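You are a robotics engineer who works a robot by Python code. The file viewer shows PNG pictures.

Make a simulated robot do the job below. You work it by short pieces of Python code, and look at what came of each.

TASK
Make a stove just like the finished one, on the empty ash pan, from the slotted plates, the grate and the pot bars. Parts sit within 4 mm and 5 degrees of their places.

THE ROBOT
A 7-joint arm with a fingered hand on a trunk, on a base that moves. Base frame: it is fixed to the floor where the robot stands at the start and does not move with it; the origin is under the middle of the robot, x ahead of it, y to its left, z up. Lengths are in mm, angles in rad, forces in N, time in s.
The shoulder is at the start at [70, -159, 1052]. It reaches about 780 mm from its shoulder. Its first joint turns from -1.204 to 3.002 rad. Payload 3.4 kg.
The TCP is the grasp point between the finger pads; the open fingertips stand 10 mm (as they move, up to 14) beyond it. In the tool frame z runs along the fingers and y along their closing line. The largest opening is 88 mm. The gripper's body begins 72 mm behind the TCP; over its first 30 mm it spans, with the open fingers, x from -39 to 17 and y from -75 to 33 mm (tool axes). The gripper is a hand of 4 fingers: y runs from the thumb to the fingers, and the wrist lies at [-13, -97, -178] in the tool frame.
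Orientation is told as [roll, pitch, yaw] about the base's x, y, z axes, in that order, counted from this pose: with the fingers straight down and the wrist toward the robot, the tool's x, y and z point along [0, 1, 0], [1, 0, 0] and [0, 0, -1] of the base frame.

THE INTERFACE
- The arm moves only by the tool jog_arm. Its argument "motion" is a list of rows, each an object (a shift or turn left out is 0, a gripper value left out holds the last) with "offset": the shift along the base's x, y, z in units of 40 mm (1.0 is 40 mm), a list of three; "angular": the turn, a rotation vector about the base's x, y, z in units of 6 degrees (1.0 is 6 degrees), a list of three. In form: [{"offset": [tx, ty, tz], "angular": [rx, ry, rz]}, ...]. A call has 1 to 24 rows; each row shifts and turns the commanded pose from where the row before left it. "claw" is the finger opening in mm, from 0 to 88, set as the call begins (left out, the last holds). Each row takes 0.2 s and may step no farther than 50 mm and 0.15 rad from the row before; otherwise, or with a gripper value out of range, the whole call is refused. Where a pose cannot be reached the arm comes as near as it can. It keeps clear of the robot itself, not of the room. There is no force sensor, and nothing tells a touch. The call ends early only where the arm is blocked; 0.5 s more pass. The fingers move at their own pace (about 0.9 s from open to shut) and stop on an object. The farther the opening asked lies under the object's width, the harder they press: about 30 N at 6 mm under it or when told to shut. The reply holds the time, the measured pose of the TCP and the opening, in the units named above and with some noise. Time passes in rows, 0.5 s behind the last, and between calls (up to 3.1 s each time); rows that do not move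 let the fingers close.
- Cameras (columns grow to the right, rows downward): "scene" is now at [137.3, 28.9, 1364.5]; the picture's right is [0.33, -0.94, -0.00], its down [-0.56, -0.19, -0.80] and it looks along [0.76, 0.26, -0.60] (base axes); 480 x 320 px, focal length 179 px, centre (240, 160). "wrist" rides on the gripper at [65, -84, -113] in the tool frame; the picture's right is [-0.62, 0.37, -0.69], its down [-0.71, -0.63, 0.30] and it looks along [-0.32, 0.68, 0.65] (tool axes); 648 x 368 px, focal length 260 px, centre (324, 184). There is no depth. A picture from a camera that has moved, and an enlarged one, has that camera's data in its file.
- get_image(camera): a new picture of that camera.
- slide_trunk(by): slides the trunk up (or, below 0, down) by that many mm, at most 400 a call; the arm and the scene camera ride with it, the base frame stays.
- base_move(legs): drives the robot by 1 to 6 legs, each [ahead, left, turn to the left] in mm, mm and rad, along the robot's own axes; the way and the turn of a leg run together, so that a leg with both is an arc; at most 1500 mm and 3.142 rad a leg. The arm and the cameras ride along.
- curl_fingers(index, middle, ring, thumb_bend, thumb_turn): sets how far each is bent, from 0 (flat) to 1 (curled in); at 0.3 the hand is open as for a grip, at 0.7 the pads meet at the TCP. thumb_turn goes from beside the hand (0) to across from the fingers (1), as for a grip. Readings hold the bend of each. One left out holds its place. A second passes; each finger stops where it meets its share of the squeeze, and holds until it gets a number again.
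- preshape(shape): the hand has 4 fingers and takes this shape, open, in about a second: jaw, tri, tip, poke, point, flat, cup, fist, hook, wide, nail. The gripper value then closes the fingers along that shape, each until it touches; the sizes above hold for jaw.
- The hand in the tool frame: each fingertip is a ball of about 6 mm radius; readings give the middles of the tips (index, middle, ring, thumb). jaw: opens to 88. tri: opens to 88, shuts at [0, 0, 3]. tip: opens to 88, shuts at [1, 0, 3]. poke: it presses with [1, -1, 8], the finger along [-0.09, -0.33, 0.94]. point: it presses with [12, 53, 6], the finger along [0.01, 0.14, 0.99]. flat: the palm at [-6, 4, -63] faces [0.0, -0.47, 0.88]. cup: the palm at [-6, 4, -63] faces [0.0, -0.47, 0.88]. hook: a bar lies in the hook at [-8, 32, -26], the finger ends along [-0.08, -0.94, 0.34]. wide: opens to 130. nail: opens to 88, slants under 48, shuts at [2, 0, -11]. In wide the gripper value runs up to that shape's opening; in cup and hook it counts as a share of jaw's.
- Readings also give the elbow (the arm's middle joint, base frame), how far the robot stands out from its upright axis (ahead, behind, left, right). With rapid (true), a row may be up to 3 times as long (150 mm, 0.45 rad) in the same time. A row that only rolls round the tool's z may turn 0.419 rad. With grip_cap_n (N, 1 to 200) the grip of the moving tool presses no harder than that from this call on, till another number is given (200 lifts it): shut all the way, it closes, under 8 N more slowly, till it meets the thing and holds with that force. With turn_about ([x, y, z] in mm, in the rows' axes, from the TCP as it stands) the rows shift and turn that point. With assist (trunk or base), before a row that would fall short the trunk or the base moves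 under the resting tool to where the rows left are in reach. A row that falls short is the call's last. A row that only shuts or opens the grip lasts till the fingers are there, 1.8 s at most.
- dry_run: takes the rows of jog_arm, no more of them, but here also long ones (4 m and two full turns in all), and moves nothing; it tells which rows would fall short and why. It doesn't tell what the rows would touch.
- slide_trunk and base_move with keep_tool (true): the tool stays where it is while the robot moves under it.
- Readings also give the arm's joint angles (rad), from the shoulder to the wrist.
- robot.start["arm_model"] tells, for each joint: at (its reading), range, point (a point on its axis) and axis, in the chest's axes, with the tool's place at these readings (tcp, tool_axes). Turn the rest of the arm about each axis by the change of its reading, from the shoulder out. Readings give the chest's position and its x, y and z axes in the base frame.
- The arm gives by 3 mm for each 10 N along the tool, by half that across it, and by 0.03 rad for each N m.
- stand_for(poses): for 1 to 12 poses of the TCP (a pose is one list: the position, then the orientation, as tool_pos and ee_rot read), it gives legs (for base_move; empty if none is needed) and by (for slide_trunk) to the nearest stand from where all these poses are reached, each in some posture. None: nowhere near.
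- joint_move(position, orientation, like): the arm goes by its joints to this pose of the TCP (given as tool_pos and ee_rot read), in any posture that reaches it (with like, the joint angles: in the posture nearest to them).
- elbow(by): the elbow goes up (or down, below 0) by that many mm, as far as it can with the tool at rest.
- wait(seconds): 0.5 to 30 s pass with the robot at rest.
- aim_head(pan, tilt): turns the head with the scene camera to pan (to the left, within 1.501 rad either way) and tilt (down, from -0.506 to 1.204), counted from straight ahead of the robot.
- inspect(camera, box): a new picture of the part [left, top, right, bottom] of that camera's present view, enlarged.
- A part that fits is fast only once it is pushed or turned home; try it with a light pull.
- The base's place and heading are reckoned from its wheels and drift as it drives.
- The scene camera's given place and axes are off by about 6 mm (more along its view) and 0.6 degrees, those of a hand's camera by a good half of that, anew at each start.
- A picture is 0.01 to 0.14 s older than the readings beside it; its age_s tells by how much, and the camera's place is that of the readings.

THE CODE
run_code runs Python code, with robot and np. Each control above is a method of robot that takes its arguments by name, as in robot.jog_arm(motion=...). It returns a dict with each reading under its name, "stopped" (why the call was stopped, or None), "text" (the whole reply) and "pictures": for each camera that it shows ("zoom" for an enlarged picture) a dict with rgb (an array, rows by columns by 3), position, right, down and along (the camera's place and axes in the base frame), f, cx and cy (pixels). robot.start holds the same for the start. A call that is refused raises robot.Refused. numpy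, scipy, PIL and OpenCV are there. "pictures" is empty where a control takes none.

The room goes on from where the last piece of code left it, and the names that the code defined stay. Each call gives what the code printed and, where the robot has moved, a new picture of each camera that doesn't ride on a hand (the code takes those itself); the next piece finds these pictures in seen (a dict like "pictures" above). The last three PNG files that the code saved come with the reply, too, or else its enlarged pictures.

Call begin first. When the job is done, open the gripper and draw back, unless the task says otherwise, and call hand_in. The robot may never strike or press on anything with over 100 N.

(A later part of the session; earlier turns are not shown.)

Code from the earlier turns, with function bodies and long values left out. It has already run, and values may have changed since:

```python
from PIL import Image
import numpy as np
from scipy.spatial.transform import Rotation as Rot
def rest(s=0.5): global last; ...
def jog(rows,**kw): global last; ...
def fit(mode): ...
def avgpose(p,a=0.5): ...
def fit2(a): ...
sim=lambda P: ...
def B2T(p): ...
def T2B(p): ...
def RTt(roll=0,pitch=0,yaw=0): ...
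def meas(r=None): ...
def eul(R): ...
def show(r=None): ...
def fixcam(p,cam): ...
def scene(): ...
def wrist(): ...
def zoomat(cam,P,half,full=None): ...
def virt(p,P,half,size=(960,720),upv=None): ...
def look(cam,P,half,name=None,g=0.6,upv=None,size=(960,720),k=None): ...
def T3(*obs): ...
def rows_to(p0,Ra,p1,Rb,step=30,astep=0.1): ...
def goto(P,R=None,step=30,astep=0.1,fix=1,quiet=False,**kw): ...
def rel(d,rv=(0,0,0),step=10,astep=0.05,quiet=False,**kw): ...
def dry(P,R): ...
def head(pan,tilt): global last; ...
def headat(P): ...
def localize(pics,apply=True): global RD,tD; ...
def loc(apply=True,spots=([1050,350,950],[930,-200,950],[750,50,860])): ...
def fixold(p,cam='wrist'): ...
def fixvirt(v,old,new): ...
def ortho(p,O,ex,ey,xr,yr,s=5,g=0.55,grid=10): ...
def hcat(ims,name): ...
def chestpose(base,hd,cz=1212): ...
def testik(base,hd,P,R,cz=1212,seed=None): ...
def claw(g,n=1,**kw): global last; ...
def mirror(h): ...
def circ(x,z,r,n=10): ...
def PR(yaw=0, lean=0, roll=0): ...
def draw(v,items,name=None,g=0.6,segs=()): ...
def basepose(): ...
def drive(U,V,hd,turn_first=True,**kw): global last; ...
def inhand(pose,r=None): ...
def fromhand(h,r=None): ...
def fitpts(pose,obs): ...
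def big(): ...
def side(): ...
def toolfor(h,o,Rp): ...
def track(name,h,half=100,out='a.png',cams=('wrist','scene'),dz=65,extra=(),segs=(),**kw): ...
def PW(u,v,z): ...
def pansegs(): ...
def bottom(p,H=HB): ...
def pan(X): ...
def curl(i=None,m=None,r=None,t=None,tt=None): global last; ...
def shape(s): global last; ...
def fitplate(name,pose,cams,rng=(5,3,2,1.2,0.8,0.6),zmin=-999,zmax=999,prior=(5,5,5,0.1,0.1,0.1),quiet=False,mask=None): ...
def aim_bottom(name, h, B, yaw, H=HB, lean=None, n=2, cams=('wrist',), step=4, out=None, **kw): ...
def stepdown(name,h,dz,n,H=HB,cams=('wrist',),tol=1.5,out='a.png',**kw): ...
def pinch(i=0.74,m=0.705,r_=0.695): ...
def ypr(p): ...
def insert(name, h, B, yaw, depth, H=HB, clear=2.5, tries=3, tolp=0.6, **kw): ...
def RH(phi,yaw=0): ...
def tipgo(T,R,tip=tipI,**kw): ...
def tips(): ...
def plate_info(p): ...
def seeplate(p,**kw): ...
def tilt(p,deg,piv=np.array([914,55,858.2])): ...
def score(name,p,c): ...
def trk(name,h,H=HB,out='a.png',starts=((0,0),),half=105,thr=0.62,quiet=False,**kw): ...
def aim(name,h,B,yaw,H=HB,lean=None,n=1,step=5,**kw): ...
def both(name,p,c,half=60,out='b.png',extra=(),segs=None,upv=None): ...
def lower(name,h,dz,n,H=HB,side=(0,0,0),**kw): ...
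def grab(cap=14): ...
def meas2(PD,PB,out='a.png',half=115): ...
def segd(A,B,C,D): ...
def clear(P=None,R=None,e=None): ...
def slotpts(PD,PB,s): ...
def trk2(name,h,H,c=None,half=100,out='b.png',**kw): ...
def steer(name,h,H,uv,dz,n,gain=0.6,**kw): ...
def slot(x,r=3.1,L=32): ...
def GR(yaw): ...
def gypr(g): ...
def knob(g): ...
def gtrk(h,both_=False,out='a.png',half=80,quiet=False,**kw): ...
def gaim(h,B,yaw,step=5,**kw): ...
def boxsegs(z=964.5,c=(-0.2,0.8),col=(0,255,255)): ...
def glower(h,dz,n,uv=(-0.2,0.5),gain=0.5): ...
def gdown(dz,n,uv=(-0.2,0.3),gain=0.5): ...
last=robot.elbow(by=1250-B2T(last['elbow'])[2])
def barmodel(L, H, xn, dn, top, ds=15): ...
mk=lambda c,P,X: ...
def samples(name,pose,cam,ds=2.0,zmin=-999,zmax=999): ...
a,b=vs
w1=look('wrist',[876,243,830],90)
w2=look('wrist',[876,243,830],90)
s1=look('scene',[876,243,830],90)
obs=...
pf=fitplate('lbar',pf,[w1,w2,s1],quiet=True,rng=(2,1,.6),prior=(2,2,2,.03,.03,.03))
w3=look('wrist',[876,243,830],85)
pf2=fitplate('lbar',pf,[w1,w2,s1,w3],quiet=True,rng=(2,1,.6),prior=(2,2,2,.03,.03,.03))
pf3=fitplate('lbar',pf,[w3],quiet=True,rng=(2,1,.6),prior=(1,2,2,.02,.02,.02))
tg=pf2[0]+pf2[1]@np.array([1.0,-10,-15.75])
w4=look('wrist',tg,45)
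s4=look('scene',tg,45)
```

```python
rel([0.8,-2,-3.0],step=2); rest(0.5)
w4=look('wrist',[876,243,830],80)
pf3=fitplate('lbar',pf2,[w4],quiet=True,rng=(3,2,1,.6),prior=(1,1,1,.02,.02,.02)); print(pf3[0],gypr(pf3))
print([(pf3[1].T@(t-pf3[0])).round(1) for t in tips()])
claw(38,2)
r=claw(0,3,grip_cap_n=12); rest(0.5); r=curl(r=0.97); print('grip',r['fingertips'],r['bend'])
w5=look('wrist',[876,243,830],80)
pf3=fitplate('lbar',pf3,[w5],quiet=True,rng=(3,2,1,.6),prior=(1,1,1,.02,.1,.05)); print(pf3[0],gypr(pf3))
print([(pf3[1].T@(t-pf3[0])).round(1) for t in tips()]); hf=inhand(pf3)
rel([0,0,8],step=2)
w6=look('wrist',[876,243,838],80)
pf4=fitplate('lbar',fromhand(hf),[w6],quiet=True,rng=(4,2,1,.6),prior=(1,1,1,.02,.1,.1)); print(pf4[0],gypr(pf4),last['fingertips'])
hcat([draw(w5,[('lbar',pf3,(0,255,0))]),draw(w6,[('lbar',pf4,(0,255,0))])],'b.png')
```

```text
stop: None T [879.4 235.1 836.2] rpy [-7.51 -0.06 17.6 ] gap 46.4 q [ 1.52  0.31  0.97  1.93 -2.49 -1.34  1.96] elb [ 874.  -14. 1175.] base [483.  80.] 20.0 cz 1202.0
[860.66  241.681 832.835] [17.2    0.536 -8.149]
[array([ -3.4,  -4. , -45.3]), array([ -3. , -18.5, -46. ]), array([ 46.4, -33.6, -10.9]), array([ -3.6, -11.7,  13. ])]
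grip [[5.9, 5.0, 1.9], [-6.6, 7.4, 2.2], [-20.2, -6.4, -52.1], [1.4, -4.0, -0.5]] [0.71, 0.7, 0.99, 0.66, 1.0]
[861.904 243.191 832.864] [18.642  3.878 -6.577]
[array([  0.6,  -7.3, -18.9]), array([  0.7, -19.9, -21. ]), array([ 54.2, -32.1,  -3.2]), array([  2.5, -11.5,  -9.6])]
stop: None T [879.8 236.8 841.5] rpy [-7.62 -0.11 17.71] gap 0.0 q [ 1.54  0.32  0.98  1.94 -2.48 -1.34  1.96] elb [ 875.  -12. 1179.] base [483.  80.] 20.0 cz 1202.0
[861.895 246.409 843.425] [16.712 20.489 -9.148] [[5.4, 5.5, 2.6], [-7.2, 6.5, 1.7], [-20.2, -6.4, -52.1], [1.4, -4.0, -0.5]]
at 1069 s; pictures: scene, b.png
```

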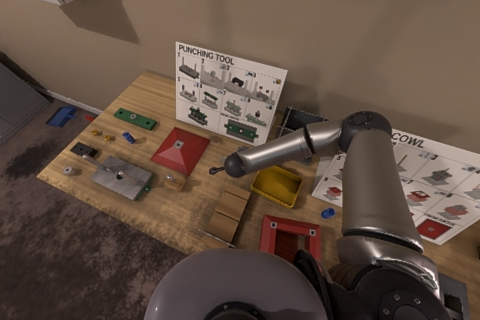

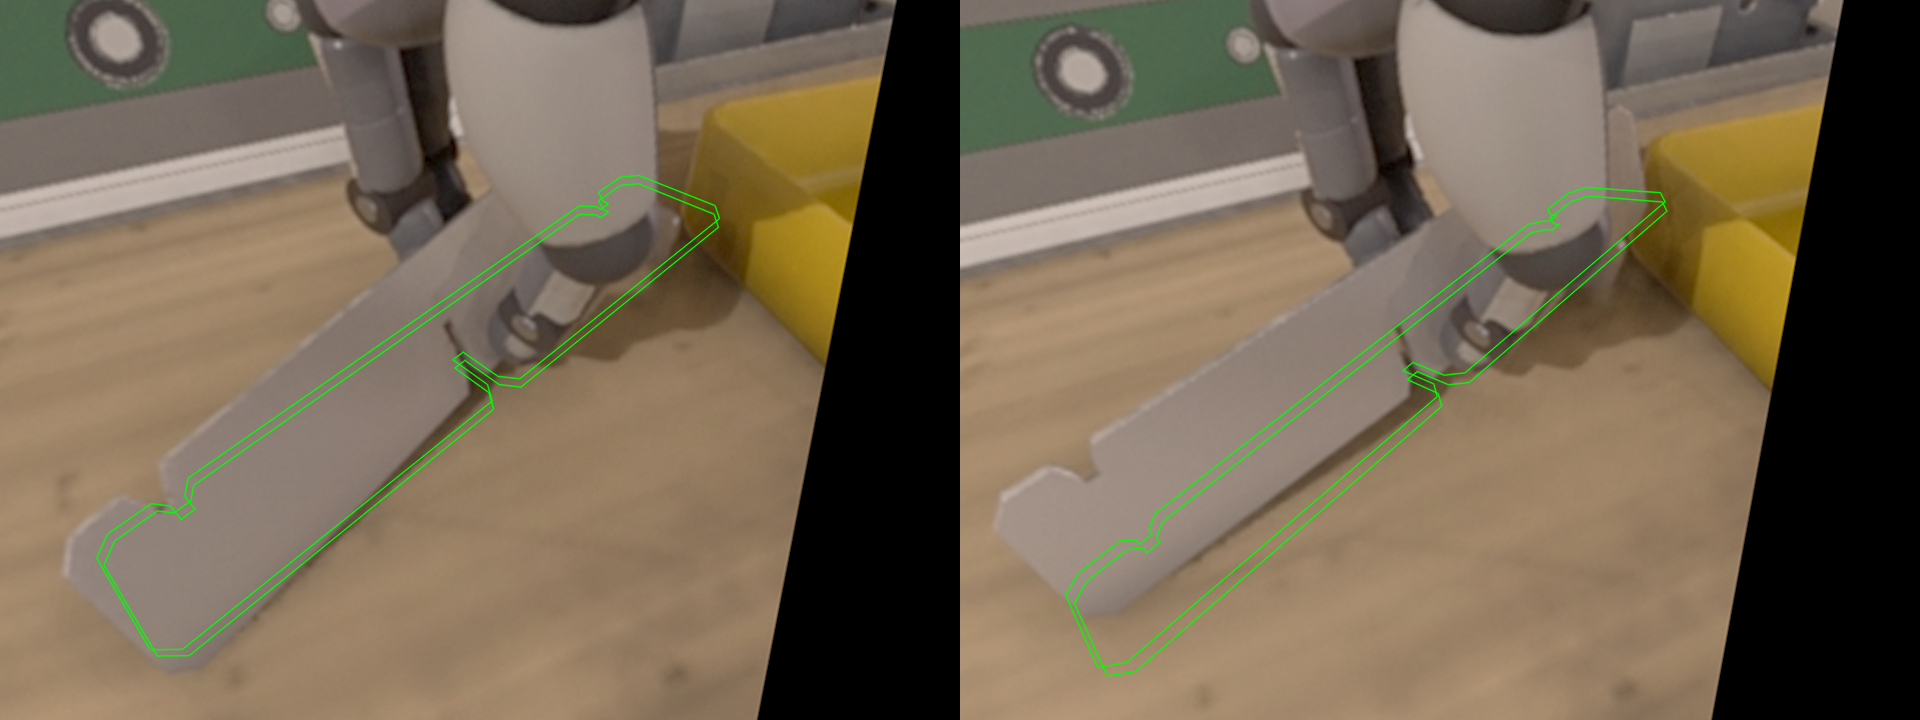

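```python
obs=[(w6,(61.5,-26),(130,480)),(w6,(0,-15),(437,328)),(w6,(76,-29.5),(37,505)),(w6,(76,-2),(140,613)),(w6,(-76,-29.5),(665,107)),(w6,(4,0),(449,396))]
R0b=GR(17)@Rot.from_rotvec([0,np.radians(-50),0]).as_matrix()
pf4=fitpts((np.array([868,243,832.]),R0b),obs); print(pf4[0],gypr(pf4))
pf4=fitplate('lbar',pf4,[w6],quiet=True,rng=(2,1,.6),prior=(2,2,2,.05,.1,.1)); print(pf4[0],gypr(pf4)); hf=inhand(pf4)
print([(pf4[1].T@(t-pf4[0])).round(1) for t in tips()])
rel([0,2,25],step=3); rest(0.5)
w7=look('wrist',meas()[0],85)
pf5=fitplate('lbar',fromhand(hf),[w7],quiet=True,rng=(4,2,1,.6),prior=(2,2,2,.05,.1,.1)); print(pf5[0],gypr(pf5),last['fingertips'])
hcat([draw(w6,[('lbar',pf4,(0,255,0))]),draw(w7,[('lbar',pf5,(0,255,0))])],'b.png')
```

```text
pts res [ 2. -8. -1.  3.  0.  5. -1.  1.  0. -2. -0.  1.]
[872.782 248.548 834.924] [ 37.116 -65.126 -24.472]
[874.733 248.858 833.564] [ 41.317 -69.916 -27.102]
[array([-5.6, -8.4, -5.4]), array([ -6.7, -20.9,  -6.4]), array([ 21.9, -35.7, -53.2]), array([  4.3, -12.8,  -5.3])]
stop: None T [879.5 238.2 866. ] rpy [-7.68 -0.11 17.71] gap 0.0 q [ 1.59  0.33  1.01  1.99 -2.42 -1.37  1.94] elb [ 875.  -13. 1193.] base [483.  80.] 20.0 cz 1202.0
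[876.914 250.687 857.237] [ 51.771 -69.485 -45.07 ] [[5.7, 7.2, 3.7], [-7.1, 4.8, 0.7], [-20.9, -9.2, -49.7], [1.6, -3.7, -0.1]]
at 1071 s; pictures: scene, b.png
```

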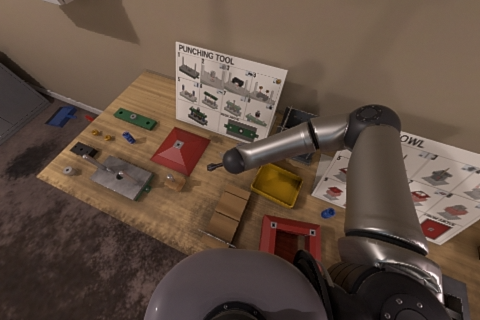

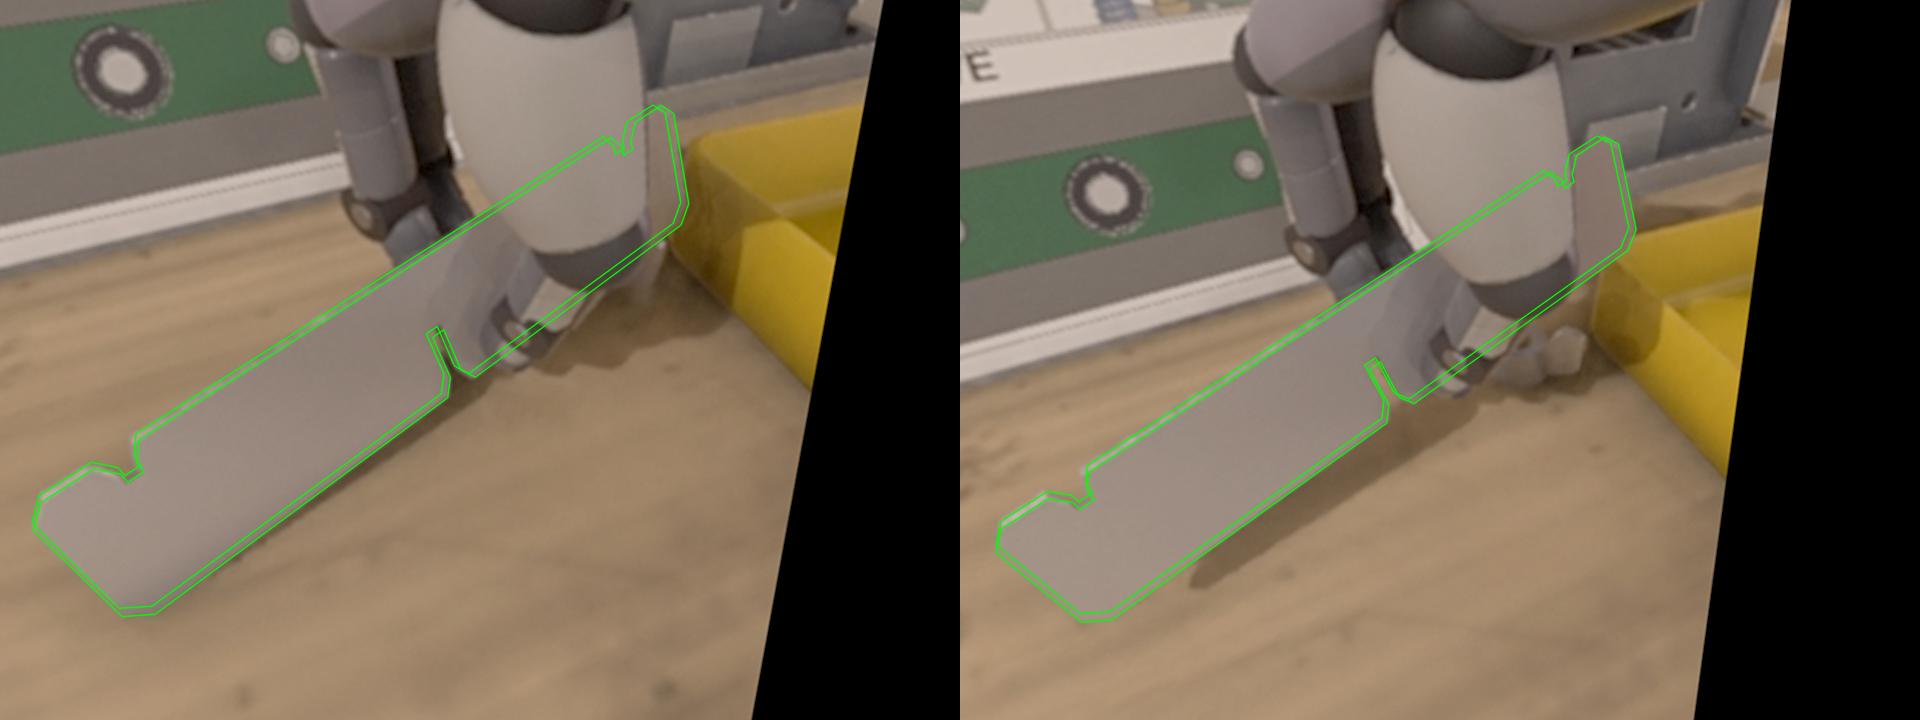

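```python
def bdesc(p):
    al=p[1][:,1]; n=p[1][:,0]; up_=p[1][:,2]
    return 'yaw %.1f slope %.1f face-tilt %.1f'%(np.degrees(np.arctan2(-al[0],al[1])),np.degrees(np.arcsin(al[2])),np.degrees(np.arctan2(-up_[2],np.linalg.norm(up_[:2]))))
def btrk(h,out=None,cams=('wrist',),name='lbar',prior=(2,2,2,.05,.1,.1),**kw):
    q=fromhand(h); c=q[0]-q[1][:,2]*15; vs=[look(k,c,85) for k in cams]
    q=fitplate(name,q,vs,quiet=True,rng=(4,2,1,.6),prior=prior,**kw)
    print('  ',q[0].round(1),bdesc(q),'score %.2f'%score(name,q,vs[0]),'tips',[(q[1].T@(t-q[0])).round(1).tolist() for t in tips()[[0,1,3]]])
    if out: hcat([draw(v,[(name,q,(0,255,0))]) for v in vs],out)
    return q,inhand(q)
hf=inhand(pf5); print(bdesc(pf4),'|',bdesc(pf5))
rest(2); q,hf=btrk(hf)
ax=np.array([np.cos(np.radians(17)),np.sin(np.radians(17)),0])
rel([0,0,0],rv=ax*12,astep=0.02); rest(1); q,hf=btrk(hf)
rest(2); q,hf=btrk(hf,'b.png',cams=('wrist','scene'))
```

```text
yaw 15.6 slope -9.0 face-tilt 69.9 | yaw 8.6 slope -14.4 face-tilt 69.5
   [876.8 250.7 857.2] yaw 8.6 slope -14.4 face-tilt 69.6 score 0.84 tips [[-6.3, -7.4, -4.5], [-5.5, -20.7, -5.8], [4.3, -13.5, -4.7]]
stop: None T [878.6 237.4 866.6] rpy [ 4.35 -0.11 17.48] gap 0.0 q [ 1.58  0.49  1.02  2.08 -2.55 -1.22  2.02] elb [ 877.  -62. 1188.] base [483.  80.] 20.0 cz 1196.6
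   [874.9 251.5 859.5] yaw 8.8 slope -2.3 face-tilt 73.4 score 0.86 tips [[-6.5, -7.8, -5.5], [-5.7, -21.1, -6.8], [4.1, -13.9, -5.7]]
   [876.  251.2 857.9] yaw 7.8 slope -3.6 face-tilt 70.8 score 0.77 tips [[-4.8, -7.3, -6.8], [-4.3, -20.6, -7.9], [5.7, -13.7, -6.5]]
at 1079 s; pictures: scene, b.png
```

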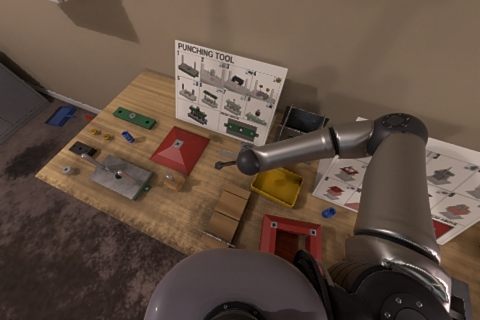

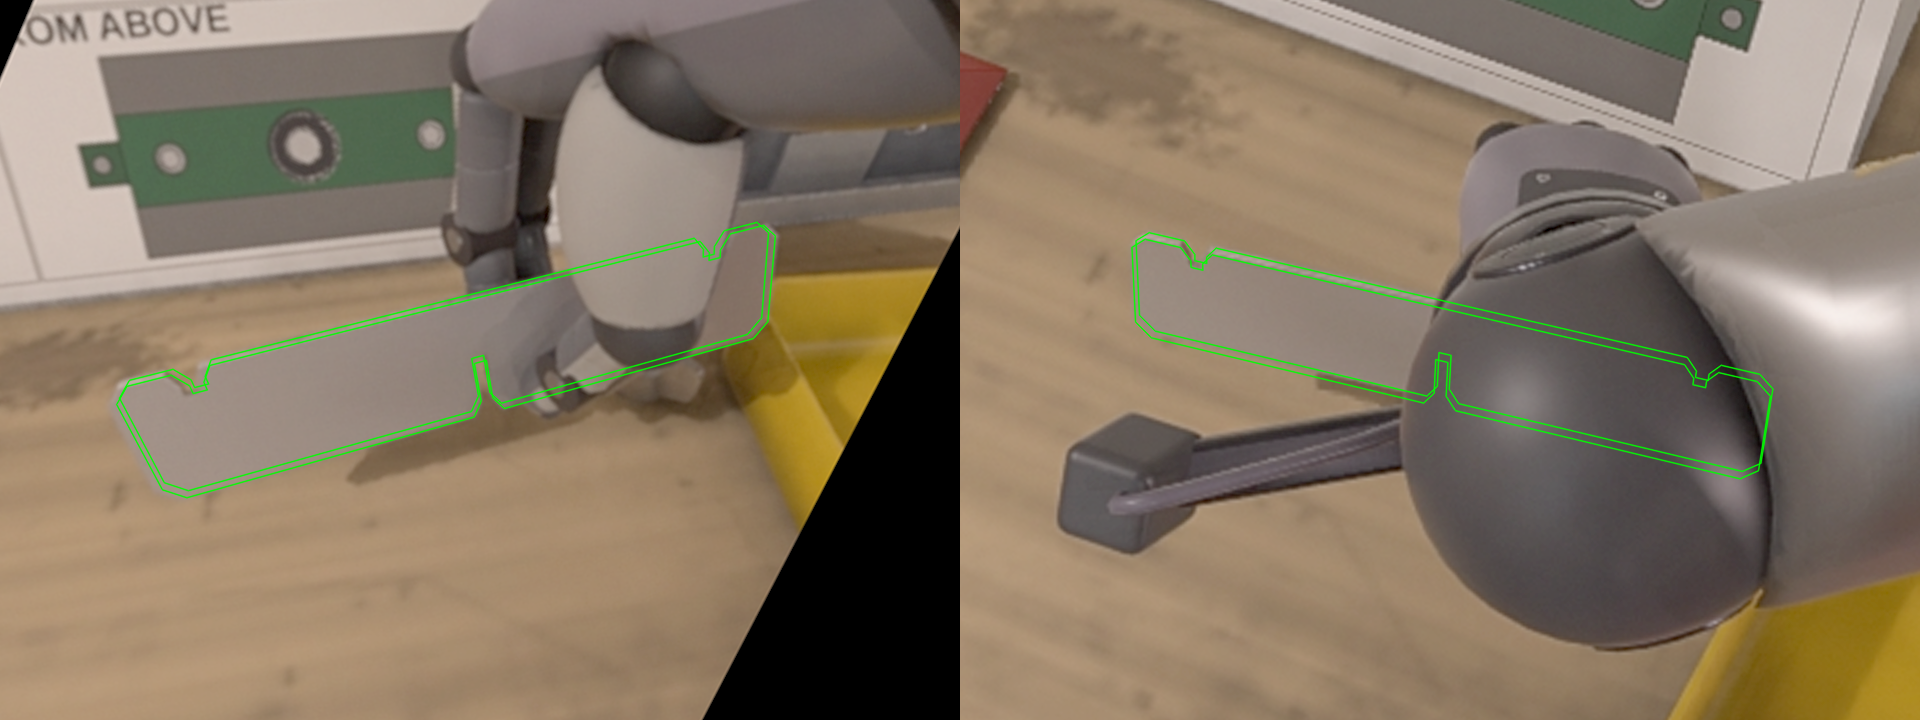

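```python
def smooth(d,rv=(0,0,0),n=16,about=None):
    # eased motion: small steps at both ends
    w=np.sin(np.linspace(0,np.pi,n+2)[1:-1]); w/=w.sum(); s=np.r_[0,np.cumsum(w)]
    p,R=meas(); d=np.array(d,float); rv=np.radians(rv); c=p if about is None else np.array(about,float)
    P=[c+d*t+Rot.from_rotvec(rv*t).apply(p-c) for t in s]; rows=[]
    for k in range(n): rows+=rows_to(P[k],np.eye(3),P[k+1],Rot.from_rotvec(rv*(s[k+1]-s[k])).as_matrix(),48,0.14)
    r=jog(rows); show(r); return r
smooth([0,0,60],n=14); q,hf=btrk(hf)
smooth([0,0,65],n=14); q,hf=btrk(hf,'a.png')
wn=look('wrist',[905,200,835],50,'c.png')
```

```text
stop: None T [878.8 237.4 929. ] rpy [ 4.35 -0.17 17.48] gap 0.0 q [ 1.73  0.53  1.09  2.18 -2.39 -1.26  1.96] elb [ 877.  -71. 1222.] base [483.  80.] 20.0 cz 1196.6
   [874.5 251.5 922.2] yaw 8.6 slope -2.4 face-tilt 73.2 score 0.87 tips [[-7.1, -7.8, -5.4], [-6.3, -21.1, -6.7], [3.5, -14.0, -5.6]]
stop: None T [878.3 237.9 992.1] rpy [ 4.35 -0.11 17.48] gap 0.0 q [ 1.86  0.58  1.2   2.23 -2.19 -1.31  1.87] elb [ 869.  -83. 1259.] base [483.  80.] 20.0 cz 1196.8
   [874.2 251.5 985.4] yaw 8.6 slope -2.5 face-tilt 73.3 score 0.84 tips [[-6.9, -7.2, -5.3], [-6.2, -20.4, -6.6], [3.7, -13.3, -5.5]]
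at 1085 s; pictures: scene, a.png, c.png
```

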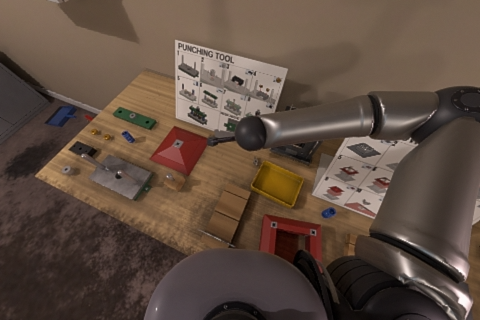

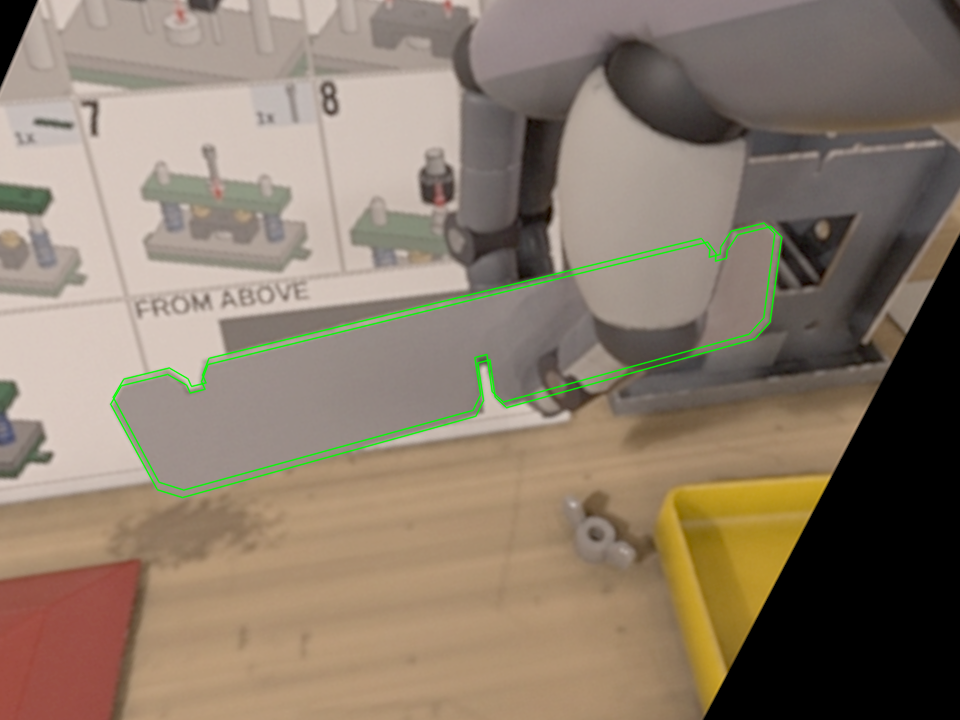

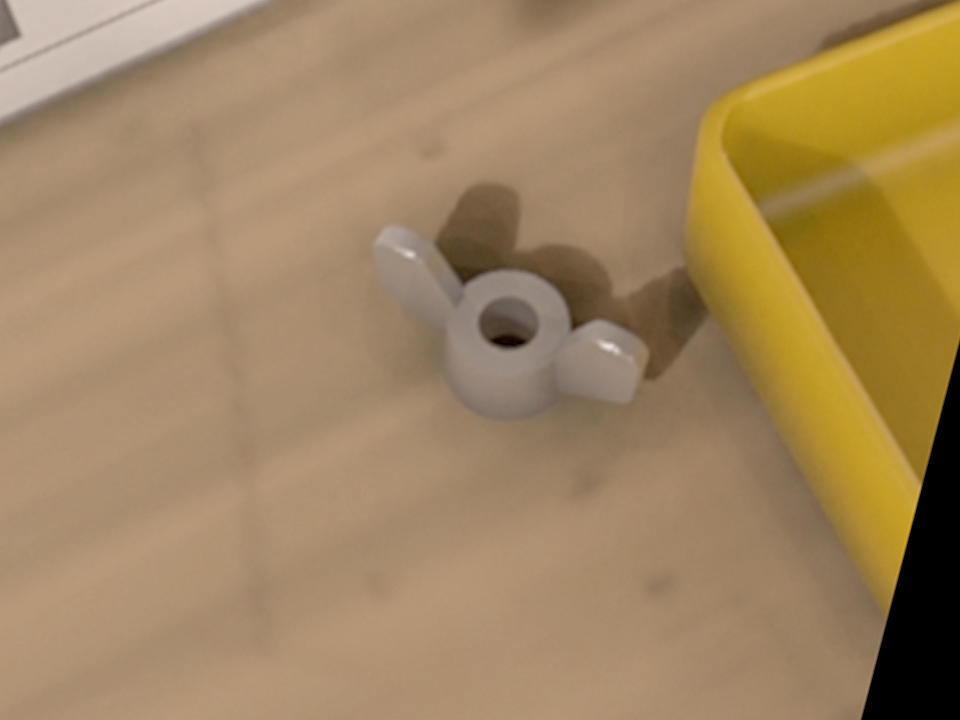

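```python
def BR(yaw,tilt):   # tilt 0: flat, slot edge toward robot; 90: upright upside down; -90: upright, slot up
    return GR(yaw)@Rot.from_rotvec([0,np.radians(-tilt),0]).as_matrix()
def bgo(h,o,Rb,n=16):
    P,R=toolfor(h,o,Rb); p,Rm=meas(); return smooth(P-p,np.degrees(Rot.from_matrix(R@Rm.T).as_rotvec()),n=n)
bgo(hf,[900,90,986],BR(0.7,72),n=22); q,hf=btrk(hf)
bgo(hf,PW(-40,0.8,984),BR(0.7,66),n=20); 
headat(PW(0,0,950))
q,hf=btrk(hf,'b.png',cams=('wrist','scene')); clear()
```

```text
stop: None T [904.3  74.6 991.9] rpy [6.93 0.97 9.86] gap 0.0 q [ 1.98  1.3   1.02  2.51 -2.28 -1.21  1.58] elb [ 778. -258. 1223.] base [483.  80.] 20.0 cz 1197.9
   [901.7  89.1 985.9] yaw 0.8 slope -0.0 face-tilt 71.1 score 0.83 tips [[-7.1, -7.4, -5.5], [-6.4, -20.6, -6.8], [3.5, -13.6, -5.5]]
stop: None T [1022.    65.3  989.3] rpy [ 8.08  6.3  10.03] gap 0.0 q [ 1.92  1.16  1.08  1.99 -1.96 -0.99  1.2 ] elb [ 806. -230. 1232.] base [483.  80.] 20.0 cz 1198.8
   [1018.8   80.9  983.5] yaw 0.3 slope -0.1 face-tilt 65.4 score 0.85 tips [[-7.1, -8.4, -5.7], [-6.5, -21.7, -7.0], [3.5, -14.7, -5.7]]
  wrist [ 953.   15. 1174.] elb [ 806. -230. 1232.] forearm-board [120, 120, 268, 268] cam-board [157, 157, 213, 204] cam [ 919.   95. 1136.]
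at 1096 s; pictures: scene, b.png
```

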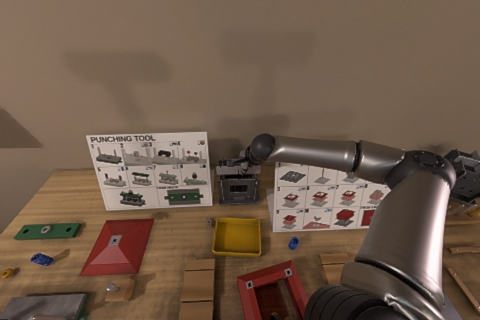

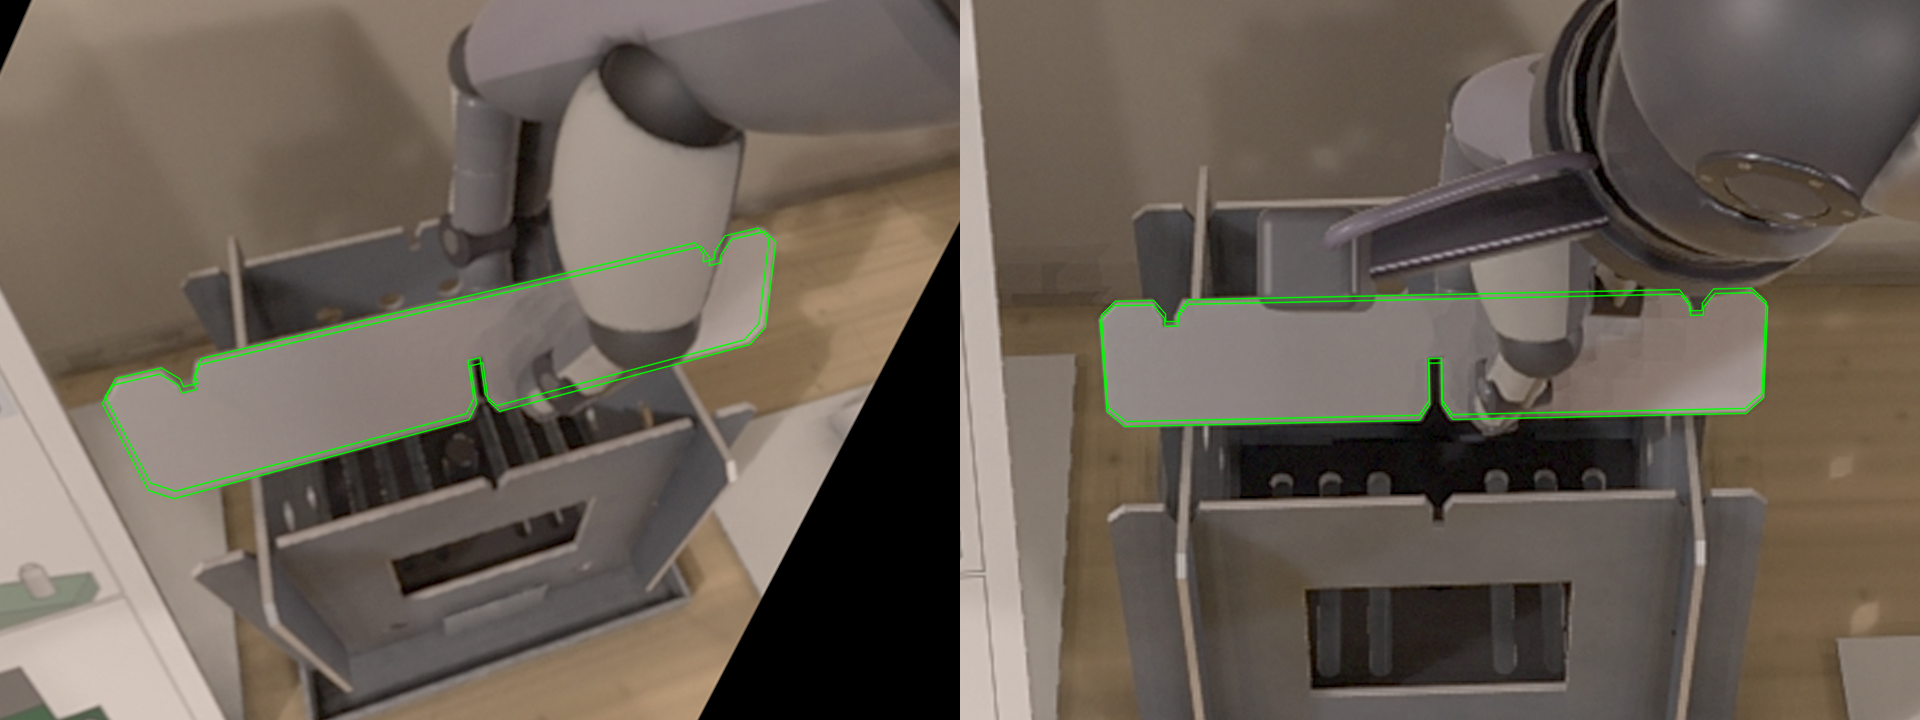

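```python
bgo(hf,PW(-40,0.8,973),BR(0.7,34),n=22); rest(0.5)
q,hf=btrk(hf,'b.png',cams=('wrist','scene')); clear(); print(pan(q[0]),[pan(t) for t in tips()])
```

```text
stop: None T [1023.2   64.9  976.4] rpy [14.15 36.9  12.55] gap 0.0 q [ 1.81  0.92  1.13  1.46 -1.24 -1.22  0.72] elb [ 846. -172. 1235.] base [483.  80.] 20.0 cz 1198.8
   [1018.8   79.6  971.7] yaw -0.3 slope -1.0 face-tilt 32.0 score 0.83 tips [[-5.2, -7.6, -5.6], [-4.8, -20.9, -7.0], [5.2, -14.1, -5.2]]
  wrist [1059.   15. 1170.] elb [ 846. -172. 1235.] forearm-board [97, 97, 210, 210] cam-board [141, 141, 149, 148] cam [1010.   95. 1155.]
[-39.7   0.5 971.7] [array([-32.4,  -7.2, 970.4]), array([-31.7, -20.5, 971.7]), array([ -10.6,  -42.4, 1016.5]), array([-38.3, -13.5, 979.1])]
at 1102 s; pictures: scene, b.png
```

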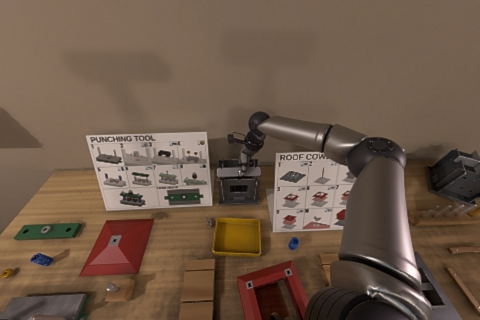

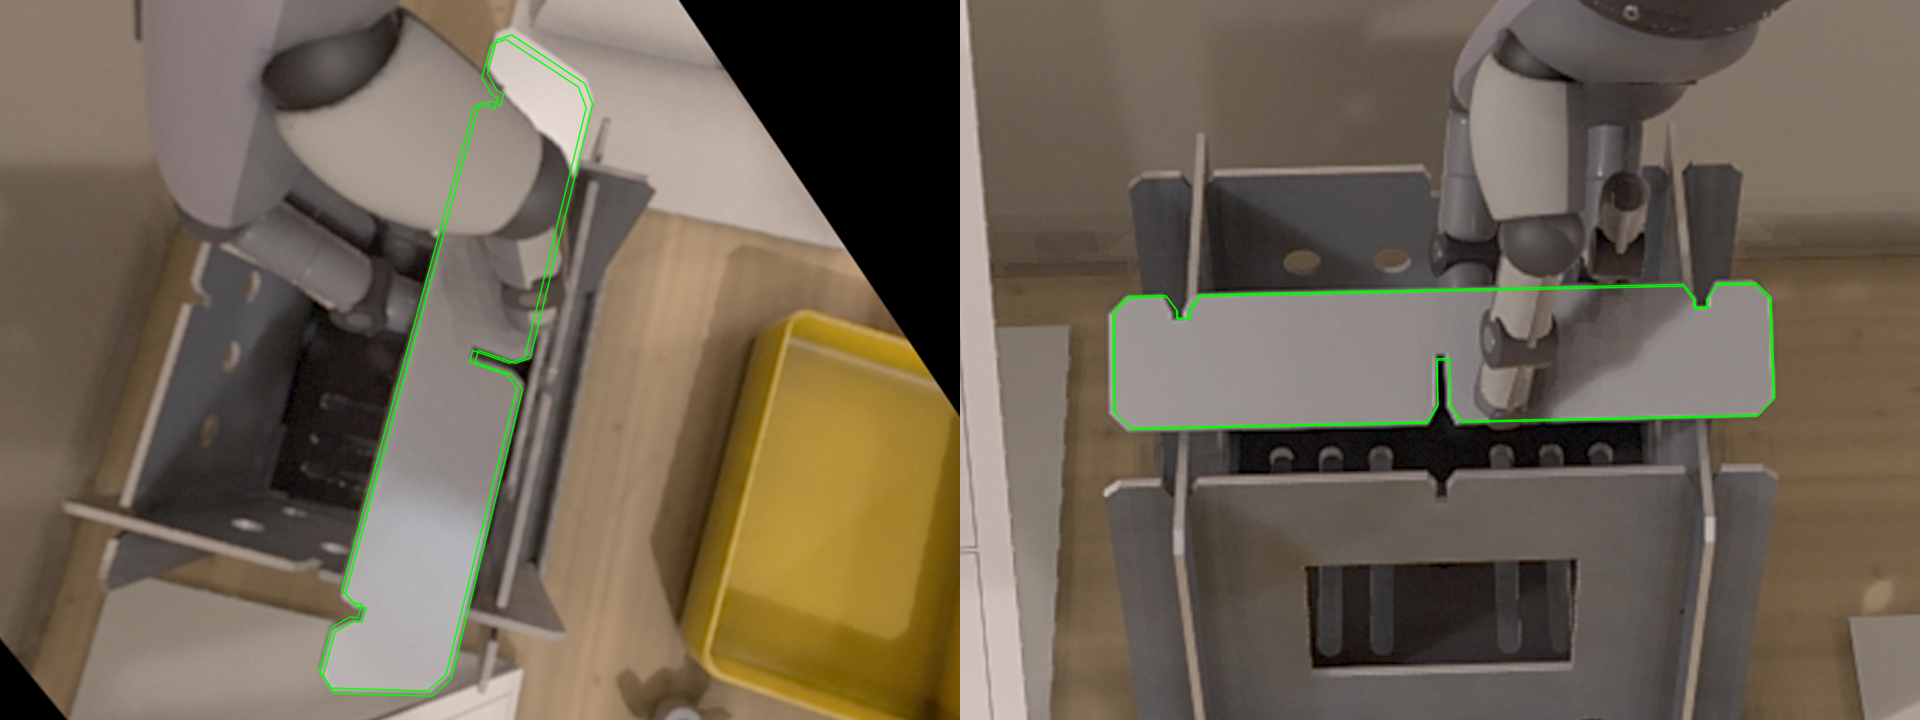

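```python
rel([-2.5,0.5,-6],rv=(0.8,0,0.8),step=1.5)
q,hf=btrk(hf,None,cams=('wrist','scene')); print(pan(q[0]))
ims=[]
for g in (6,14,22,32,44):
    claw(g,2,grip_cap_n=14); print(g,last['fingertips'])
    ims.append(draw(look('scene',PW(-30,0,968),70,size=(640,480)),[]))
ims.append(draw(look('wrist',PW(-30,0,968),80,size=(640,480)),[]))
W=Image.new('RGB',(1920,960))
for i,im in enumerate(ims): W.paste(im,((i%3)*640,(i//3)*480))
W.save('b.png'); print([pan(t) for t in tips()])
```

```text
stop: None T [1020.6   65.3  971. ] rpy [14.78 36.78 13.53] gap 0.0 q [ 1.8   0.92  1.12  1.46 -1.23 -1.2   0.71] elb [ 847. -178. 1229.] base [483.  80.] 20.0 cz 1198.8
   [1015.4   80.7  967.8] yaw -0.4 slope -1.2 face-tilt 30.5 score 0.87 tips [[-6.8, -8.0, -5.5], [-6.6, -21.3, -6.9], [3.5, -14.7, -4.9]]
[-43.1   1.6 967.8]
6 [[7.8, 9.8, 4.1], [-7.1, 9.4, 3.4], [-20.8, -6.2, -45.6], [-0.7, -9.3, 1.8]]
14 [[7.0, 14.2, 2.6], [-7.2, 13.1, 4.0], [-20.8, -6.2, -45.6], [-0.1, -12.4, 2.0]]
22 [[8.2, 18.1, 2.7], [-6.1, 16.7, 3.4], [-20.8, -6.2, -45.6], [-0.5, -17.4, 1.8]]
32 [[7.9, 24.4, 3.5], [-8.1, 22.8, 3.1], [-20.8, -6.2, -45.6], [0.4, -22.0, 2.2]]
44 [[7.0, 28.8, 3.9], [-6.5, 28.3, 2.8], [-20.8, -6.2, -45.6], [-0.8, -29.2, 1.9]]
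[array([-18.4,  -1.4, 952.4]), array([-17.2, -14.8, 950.8]), array([ -13.2,  -40.8, 1006. ]), array([-62. , -19.6, 987.1])]
at 1108 s; pictures: scene, b.png
```

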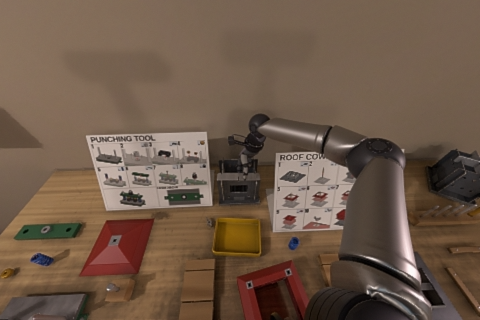

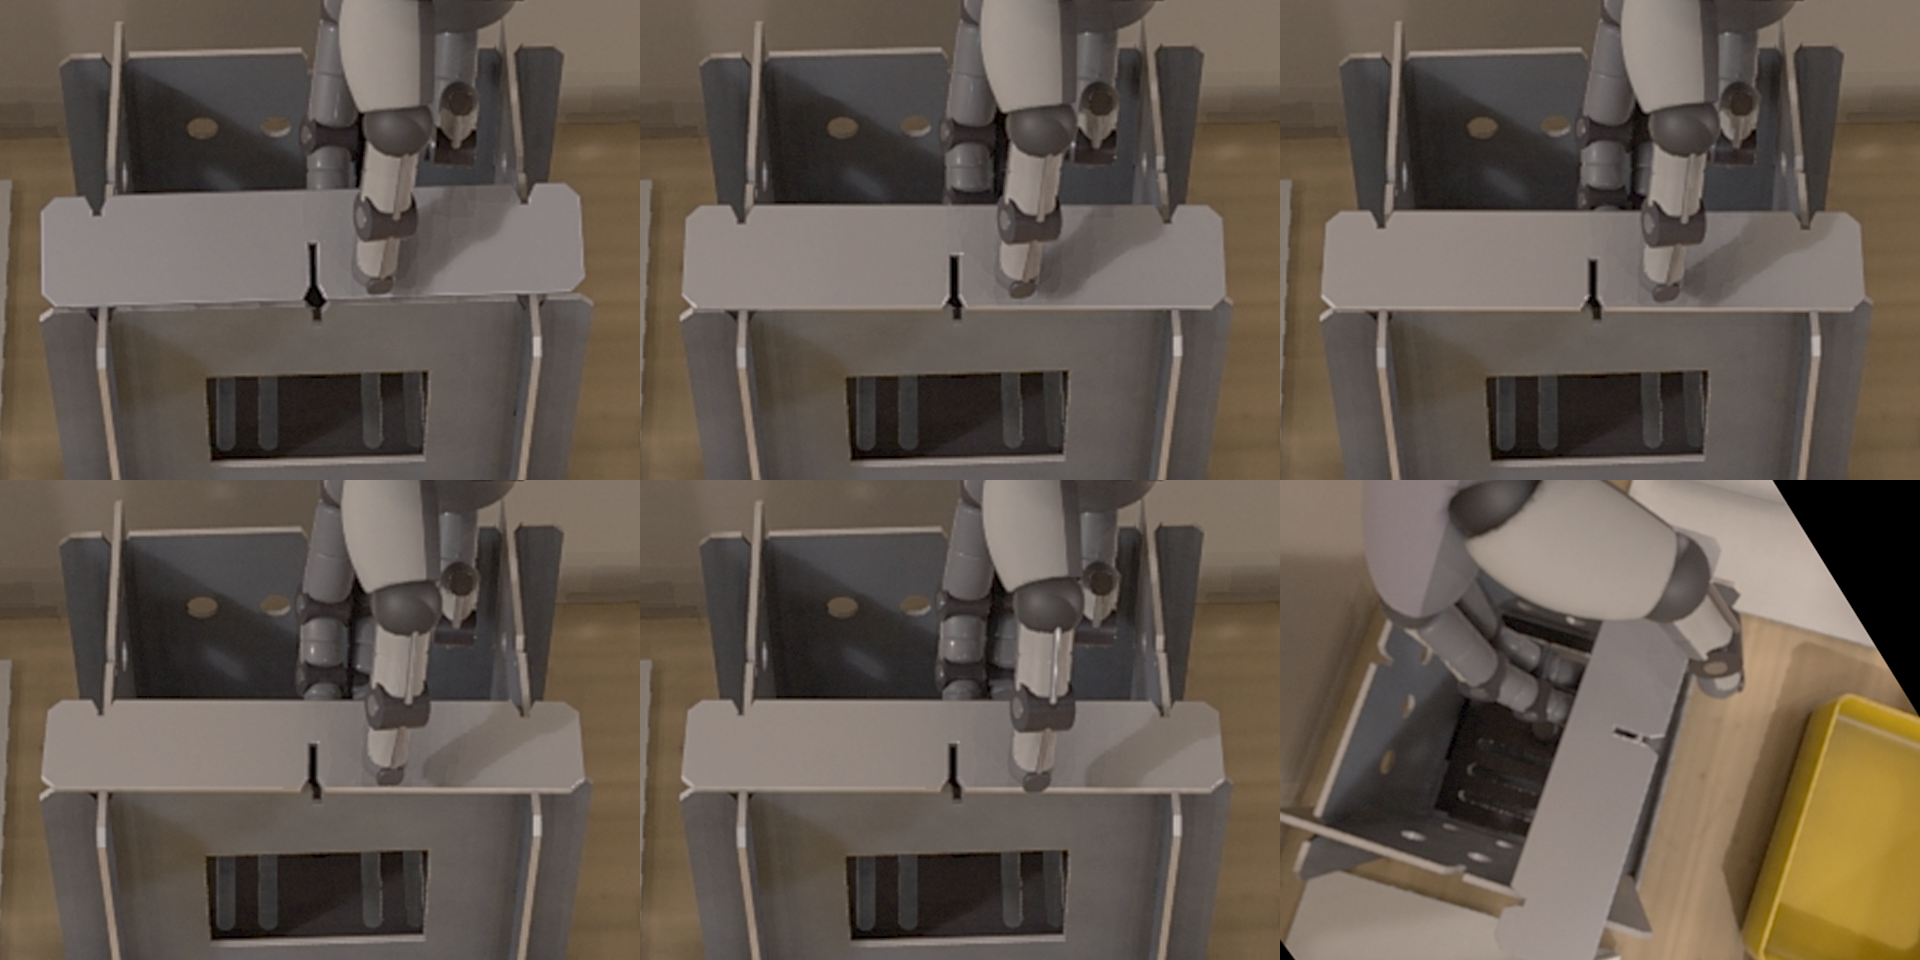

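```python
tp=tips()[:2].mean(0)
smooth([13,3,0],rv=(-4,-10,-4),n=10,about=tp); print([pan(t) for t in tips()])
tp=tips()[:2].mean(0)
smooth([3,0,28],n=8); print([pan(t) for t in tips()])
vs=[look(k,PW(-35,0,966),85) for k in ('wrist','scene')]
q=fitplate('lbar',(PW(-50.5,1,965.8),BR(-1,0)),vs,quiet=True,prior=(1,5,5,.05,.02,.02)); print(pan(q[0]),bdesc(q))
hcat([draw(v,[('lbar',q,(0,255,0))]) for v in vs],'b.png'); clear()
```

```text
stop: None T [1029.4   71.9  967.4] rpy [ 8.48 27.67  6.14] gap 43.9 q [ 1.89  0.94  1.05  1.61 -1.44 -1.11  0.94] elb [ 841. -183. 1235.] base [483.  80.] 20.0 cz 1193.9
[array([ -5.9,   2.5, 951.5]), array([ -5.4, -11.1, 951. ]), array([ -12.7,  -33.1, 1007.5]), array([-55.8, -10.3, 979.2])]
stop: None T [1033.8   71.5  995.4] rpy [ 8.48 27.67  6.14] gap 43.9 q [ 1.95  0.93  1.06  1.6  -1.4  -1.17  0.92] elb [ 840. -180. 1250.] base [483.  80.] 20.0 cz 1193.9
[array([ -1.4,   1.9, 979.5]), array([ -1. , -11.6, 979. ]), array([  -8.2,  -33.7, 1035.5]), array([ -51.4,  -10.9, 1007.2])]
[-51.2   2.8 962.7] yaw -1.2 slope 0.5 face-tilt 1.3
  wrist [1033.   32. 1195.] elb [ 840. -180. 1250.] forearm-board [122, 122, 219, 219] cam-board [161, 161, 155, 155] cam [ 993.  113. 1167.]
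at 1113 s; pictures: scene, b.png
```

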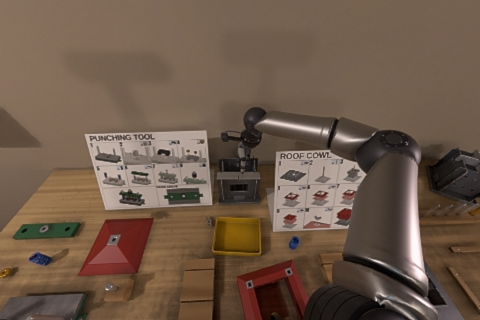

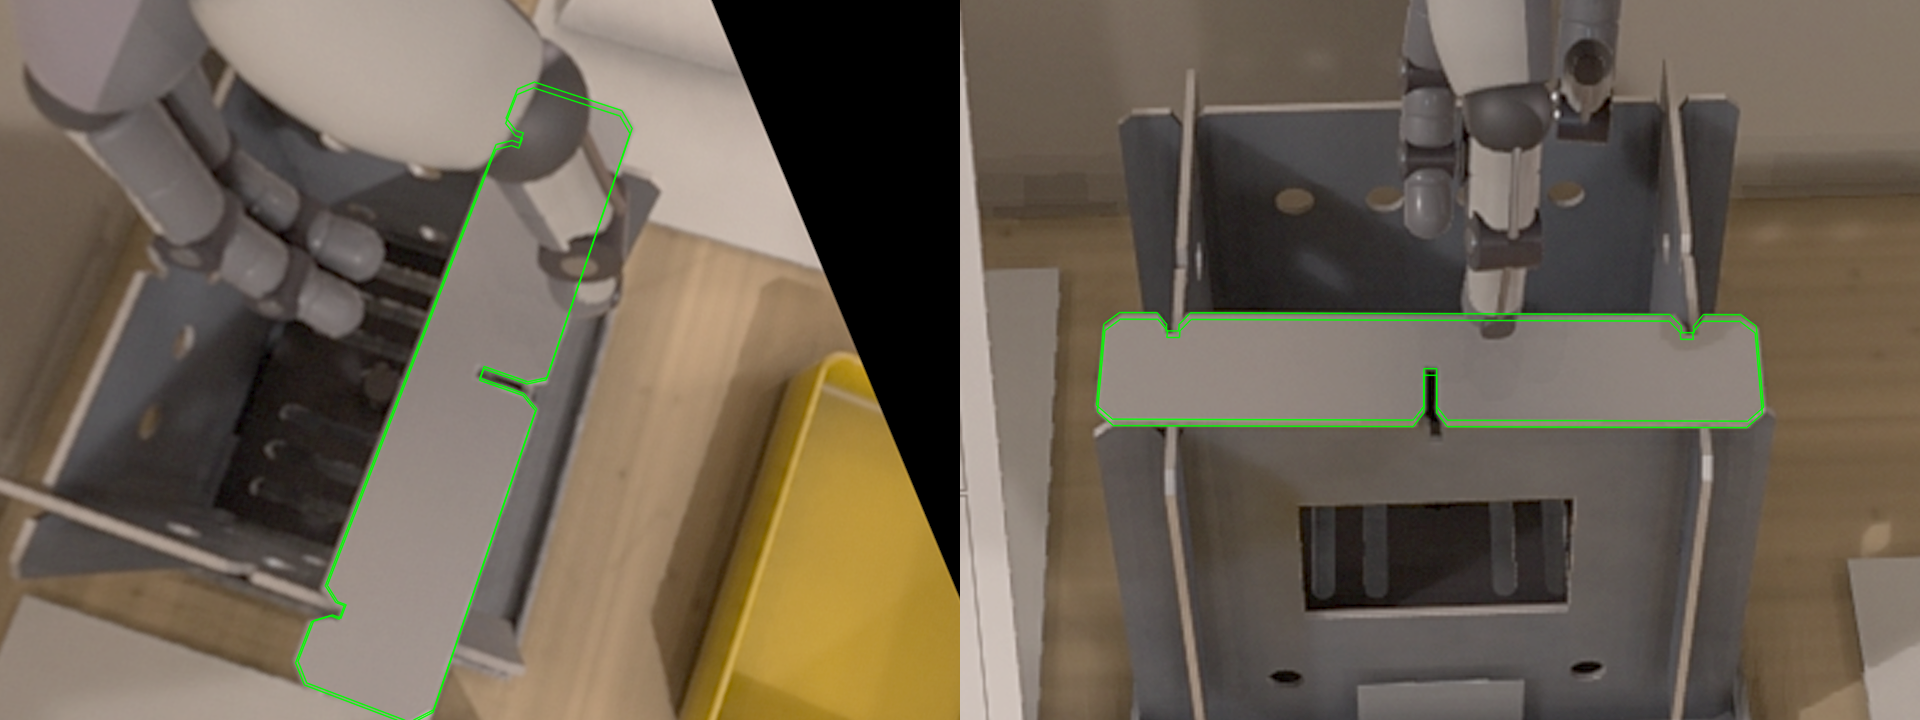

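```python
Rp_=RTt(0,20,0.7)
def tipgo(X,R,**kw):
    t=np.array(last['fingertips'])[:2].mean(0); return goto(np.array(X)-R@t,R,**kw)
tipgo(PW(-8,2.5,982),Rp_,step=8,astep=0.05,fix=0)
tipgo(PW(-10,2.5,966.8),Rp_,step=4); print([pan(t) for t in tips()])
def bflat(q,out=None):
    vs=[look(k,q[0]+[15,0,0],85) for k in ('wrist','scene')]
    q=(np.r_[q[0][:2],965.8],q[1])
    q=fitplate('lbar',q,vs,quiet=True,rng=(6,4,2,1,.6),prior=(0.1,5,5,.08,.005,.005)); print('  bar',pan(q[0]),bdesc(q),'tips',[pan(t).tolist() for t in tips()[:2]])
    if out: hcat([draw(v,[('lbar',q,(0,255,0))]) for v in vs],out)
    return q
q=bflat((q[0],BR(-1.2,0)))
rel([-9,0,0],step=1.5,quiet=True); q=bflat((q[0]-[4,0,0],q[1]))
rel([-6,0,0],step=1.5,quiet=True); q=bflat((q[0]-[6,0,0],q[1]),'b.png')
```

```text
stop: None T [1023.8   81.5  995.7] rpy [-0.11 20.05  0.64] gap 43.9 q [ 1.99  0.89  1.03  1.74 -1.63 -1.2   1.18] elb [ 839. -175. 1261.] base [483.  80.] 20.0 cz 1196.5
stop: None T [1022.6   81.2  979.8] rpy [-0.11 20.05  0.75] gap 43.9 q [ 1.96  0.89  1.01  1.75 -1.66 -1.17  1.2 ] elb [ 840. -168. 1258.] base [483.  80.] 20.0 cz 1196.5
[array([-10.1,   9.1, 966.2]), array([-10.2,  -4.4, 967.5]), array([ -26. ,  -18.7, 1024.8]), array([-63.9,   1.2, 988. ])]
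  bar [-53.3   2.5 965.5] yaw -1.4 slope 0.2 face-tilt 0.9 tips [[-10.1, 9.1, 966.2], [-10.2, -4.4, 967.5]]
  bar [-57.8   2.5 965.3] yaw -0.7 slope 0.1 face-tilt 0.8 tips [[-19.7, 9.9, 966.0], [-19.8, -3.6, 967.2]]
  bar [-63.    1.9 964. ] yaw 0.4 slope -0.0 face-tilt 0.9 tips [[-25.9, 8.9, 965.6], [-26.0, -4.6, 966.8]]
at 1119 s; pictures: scene, b.png
```

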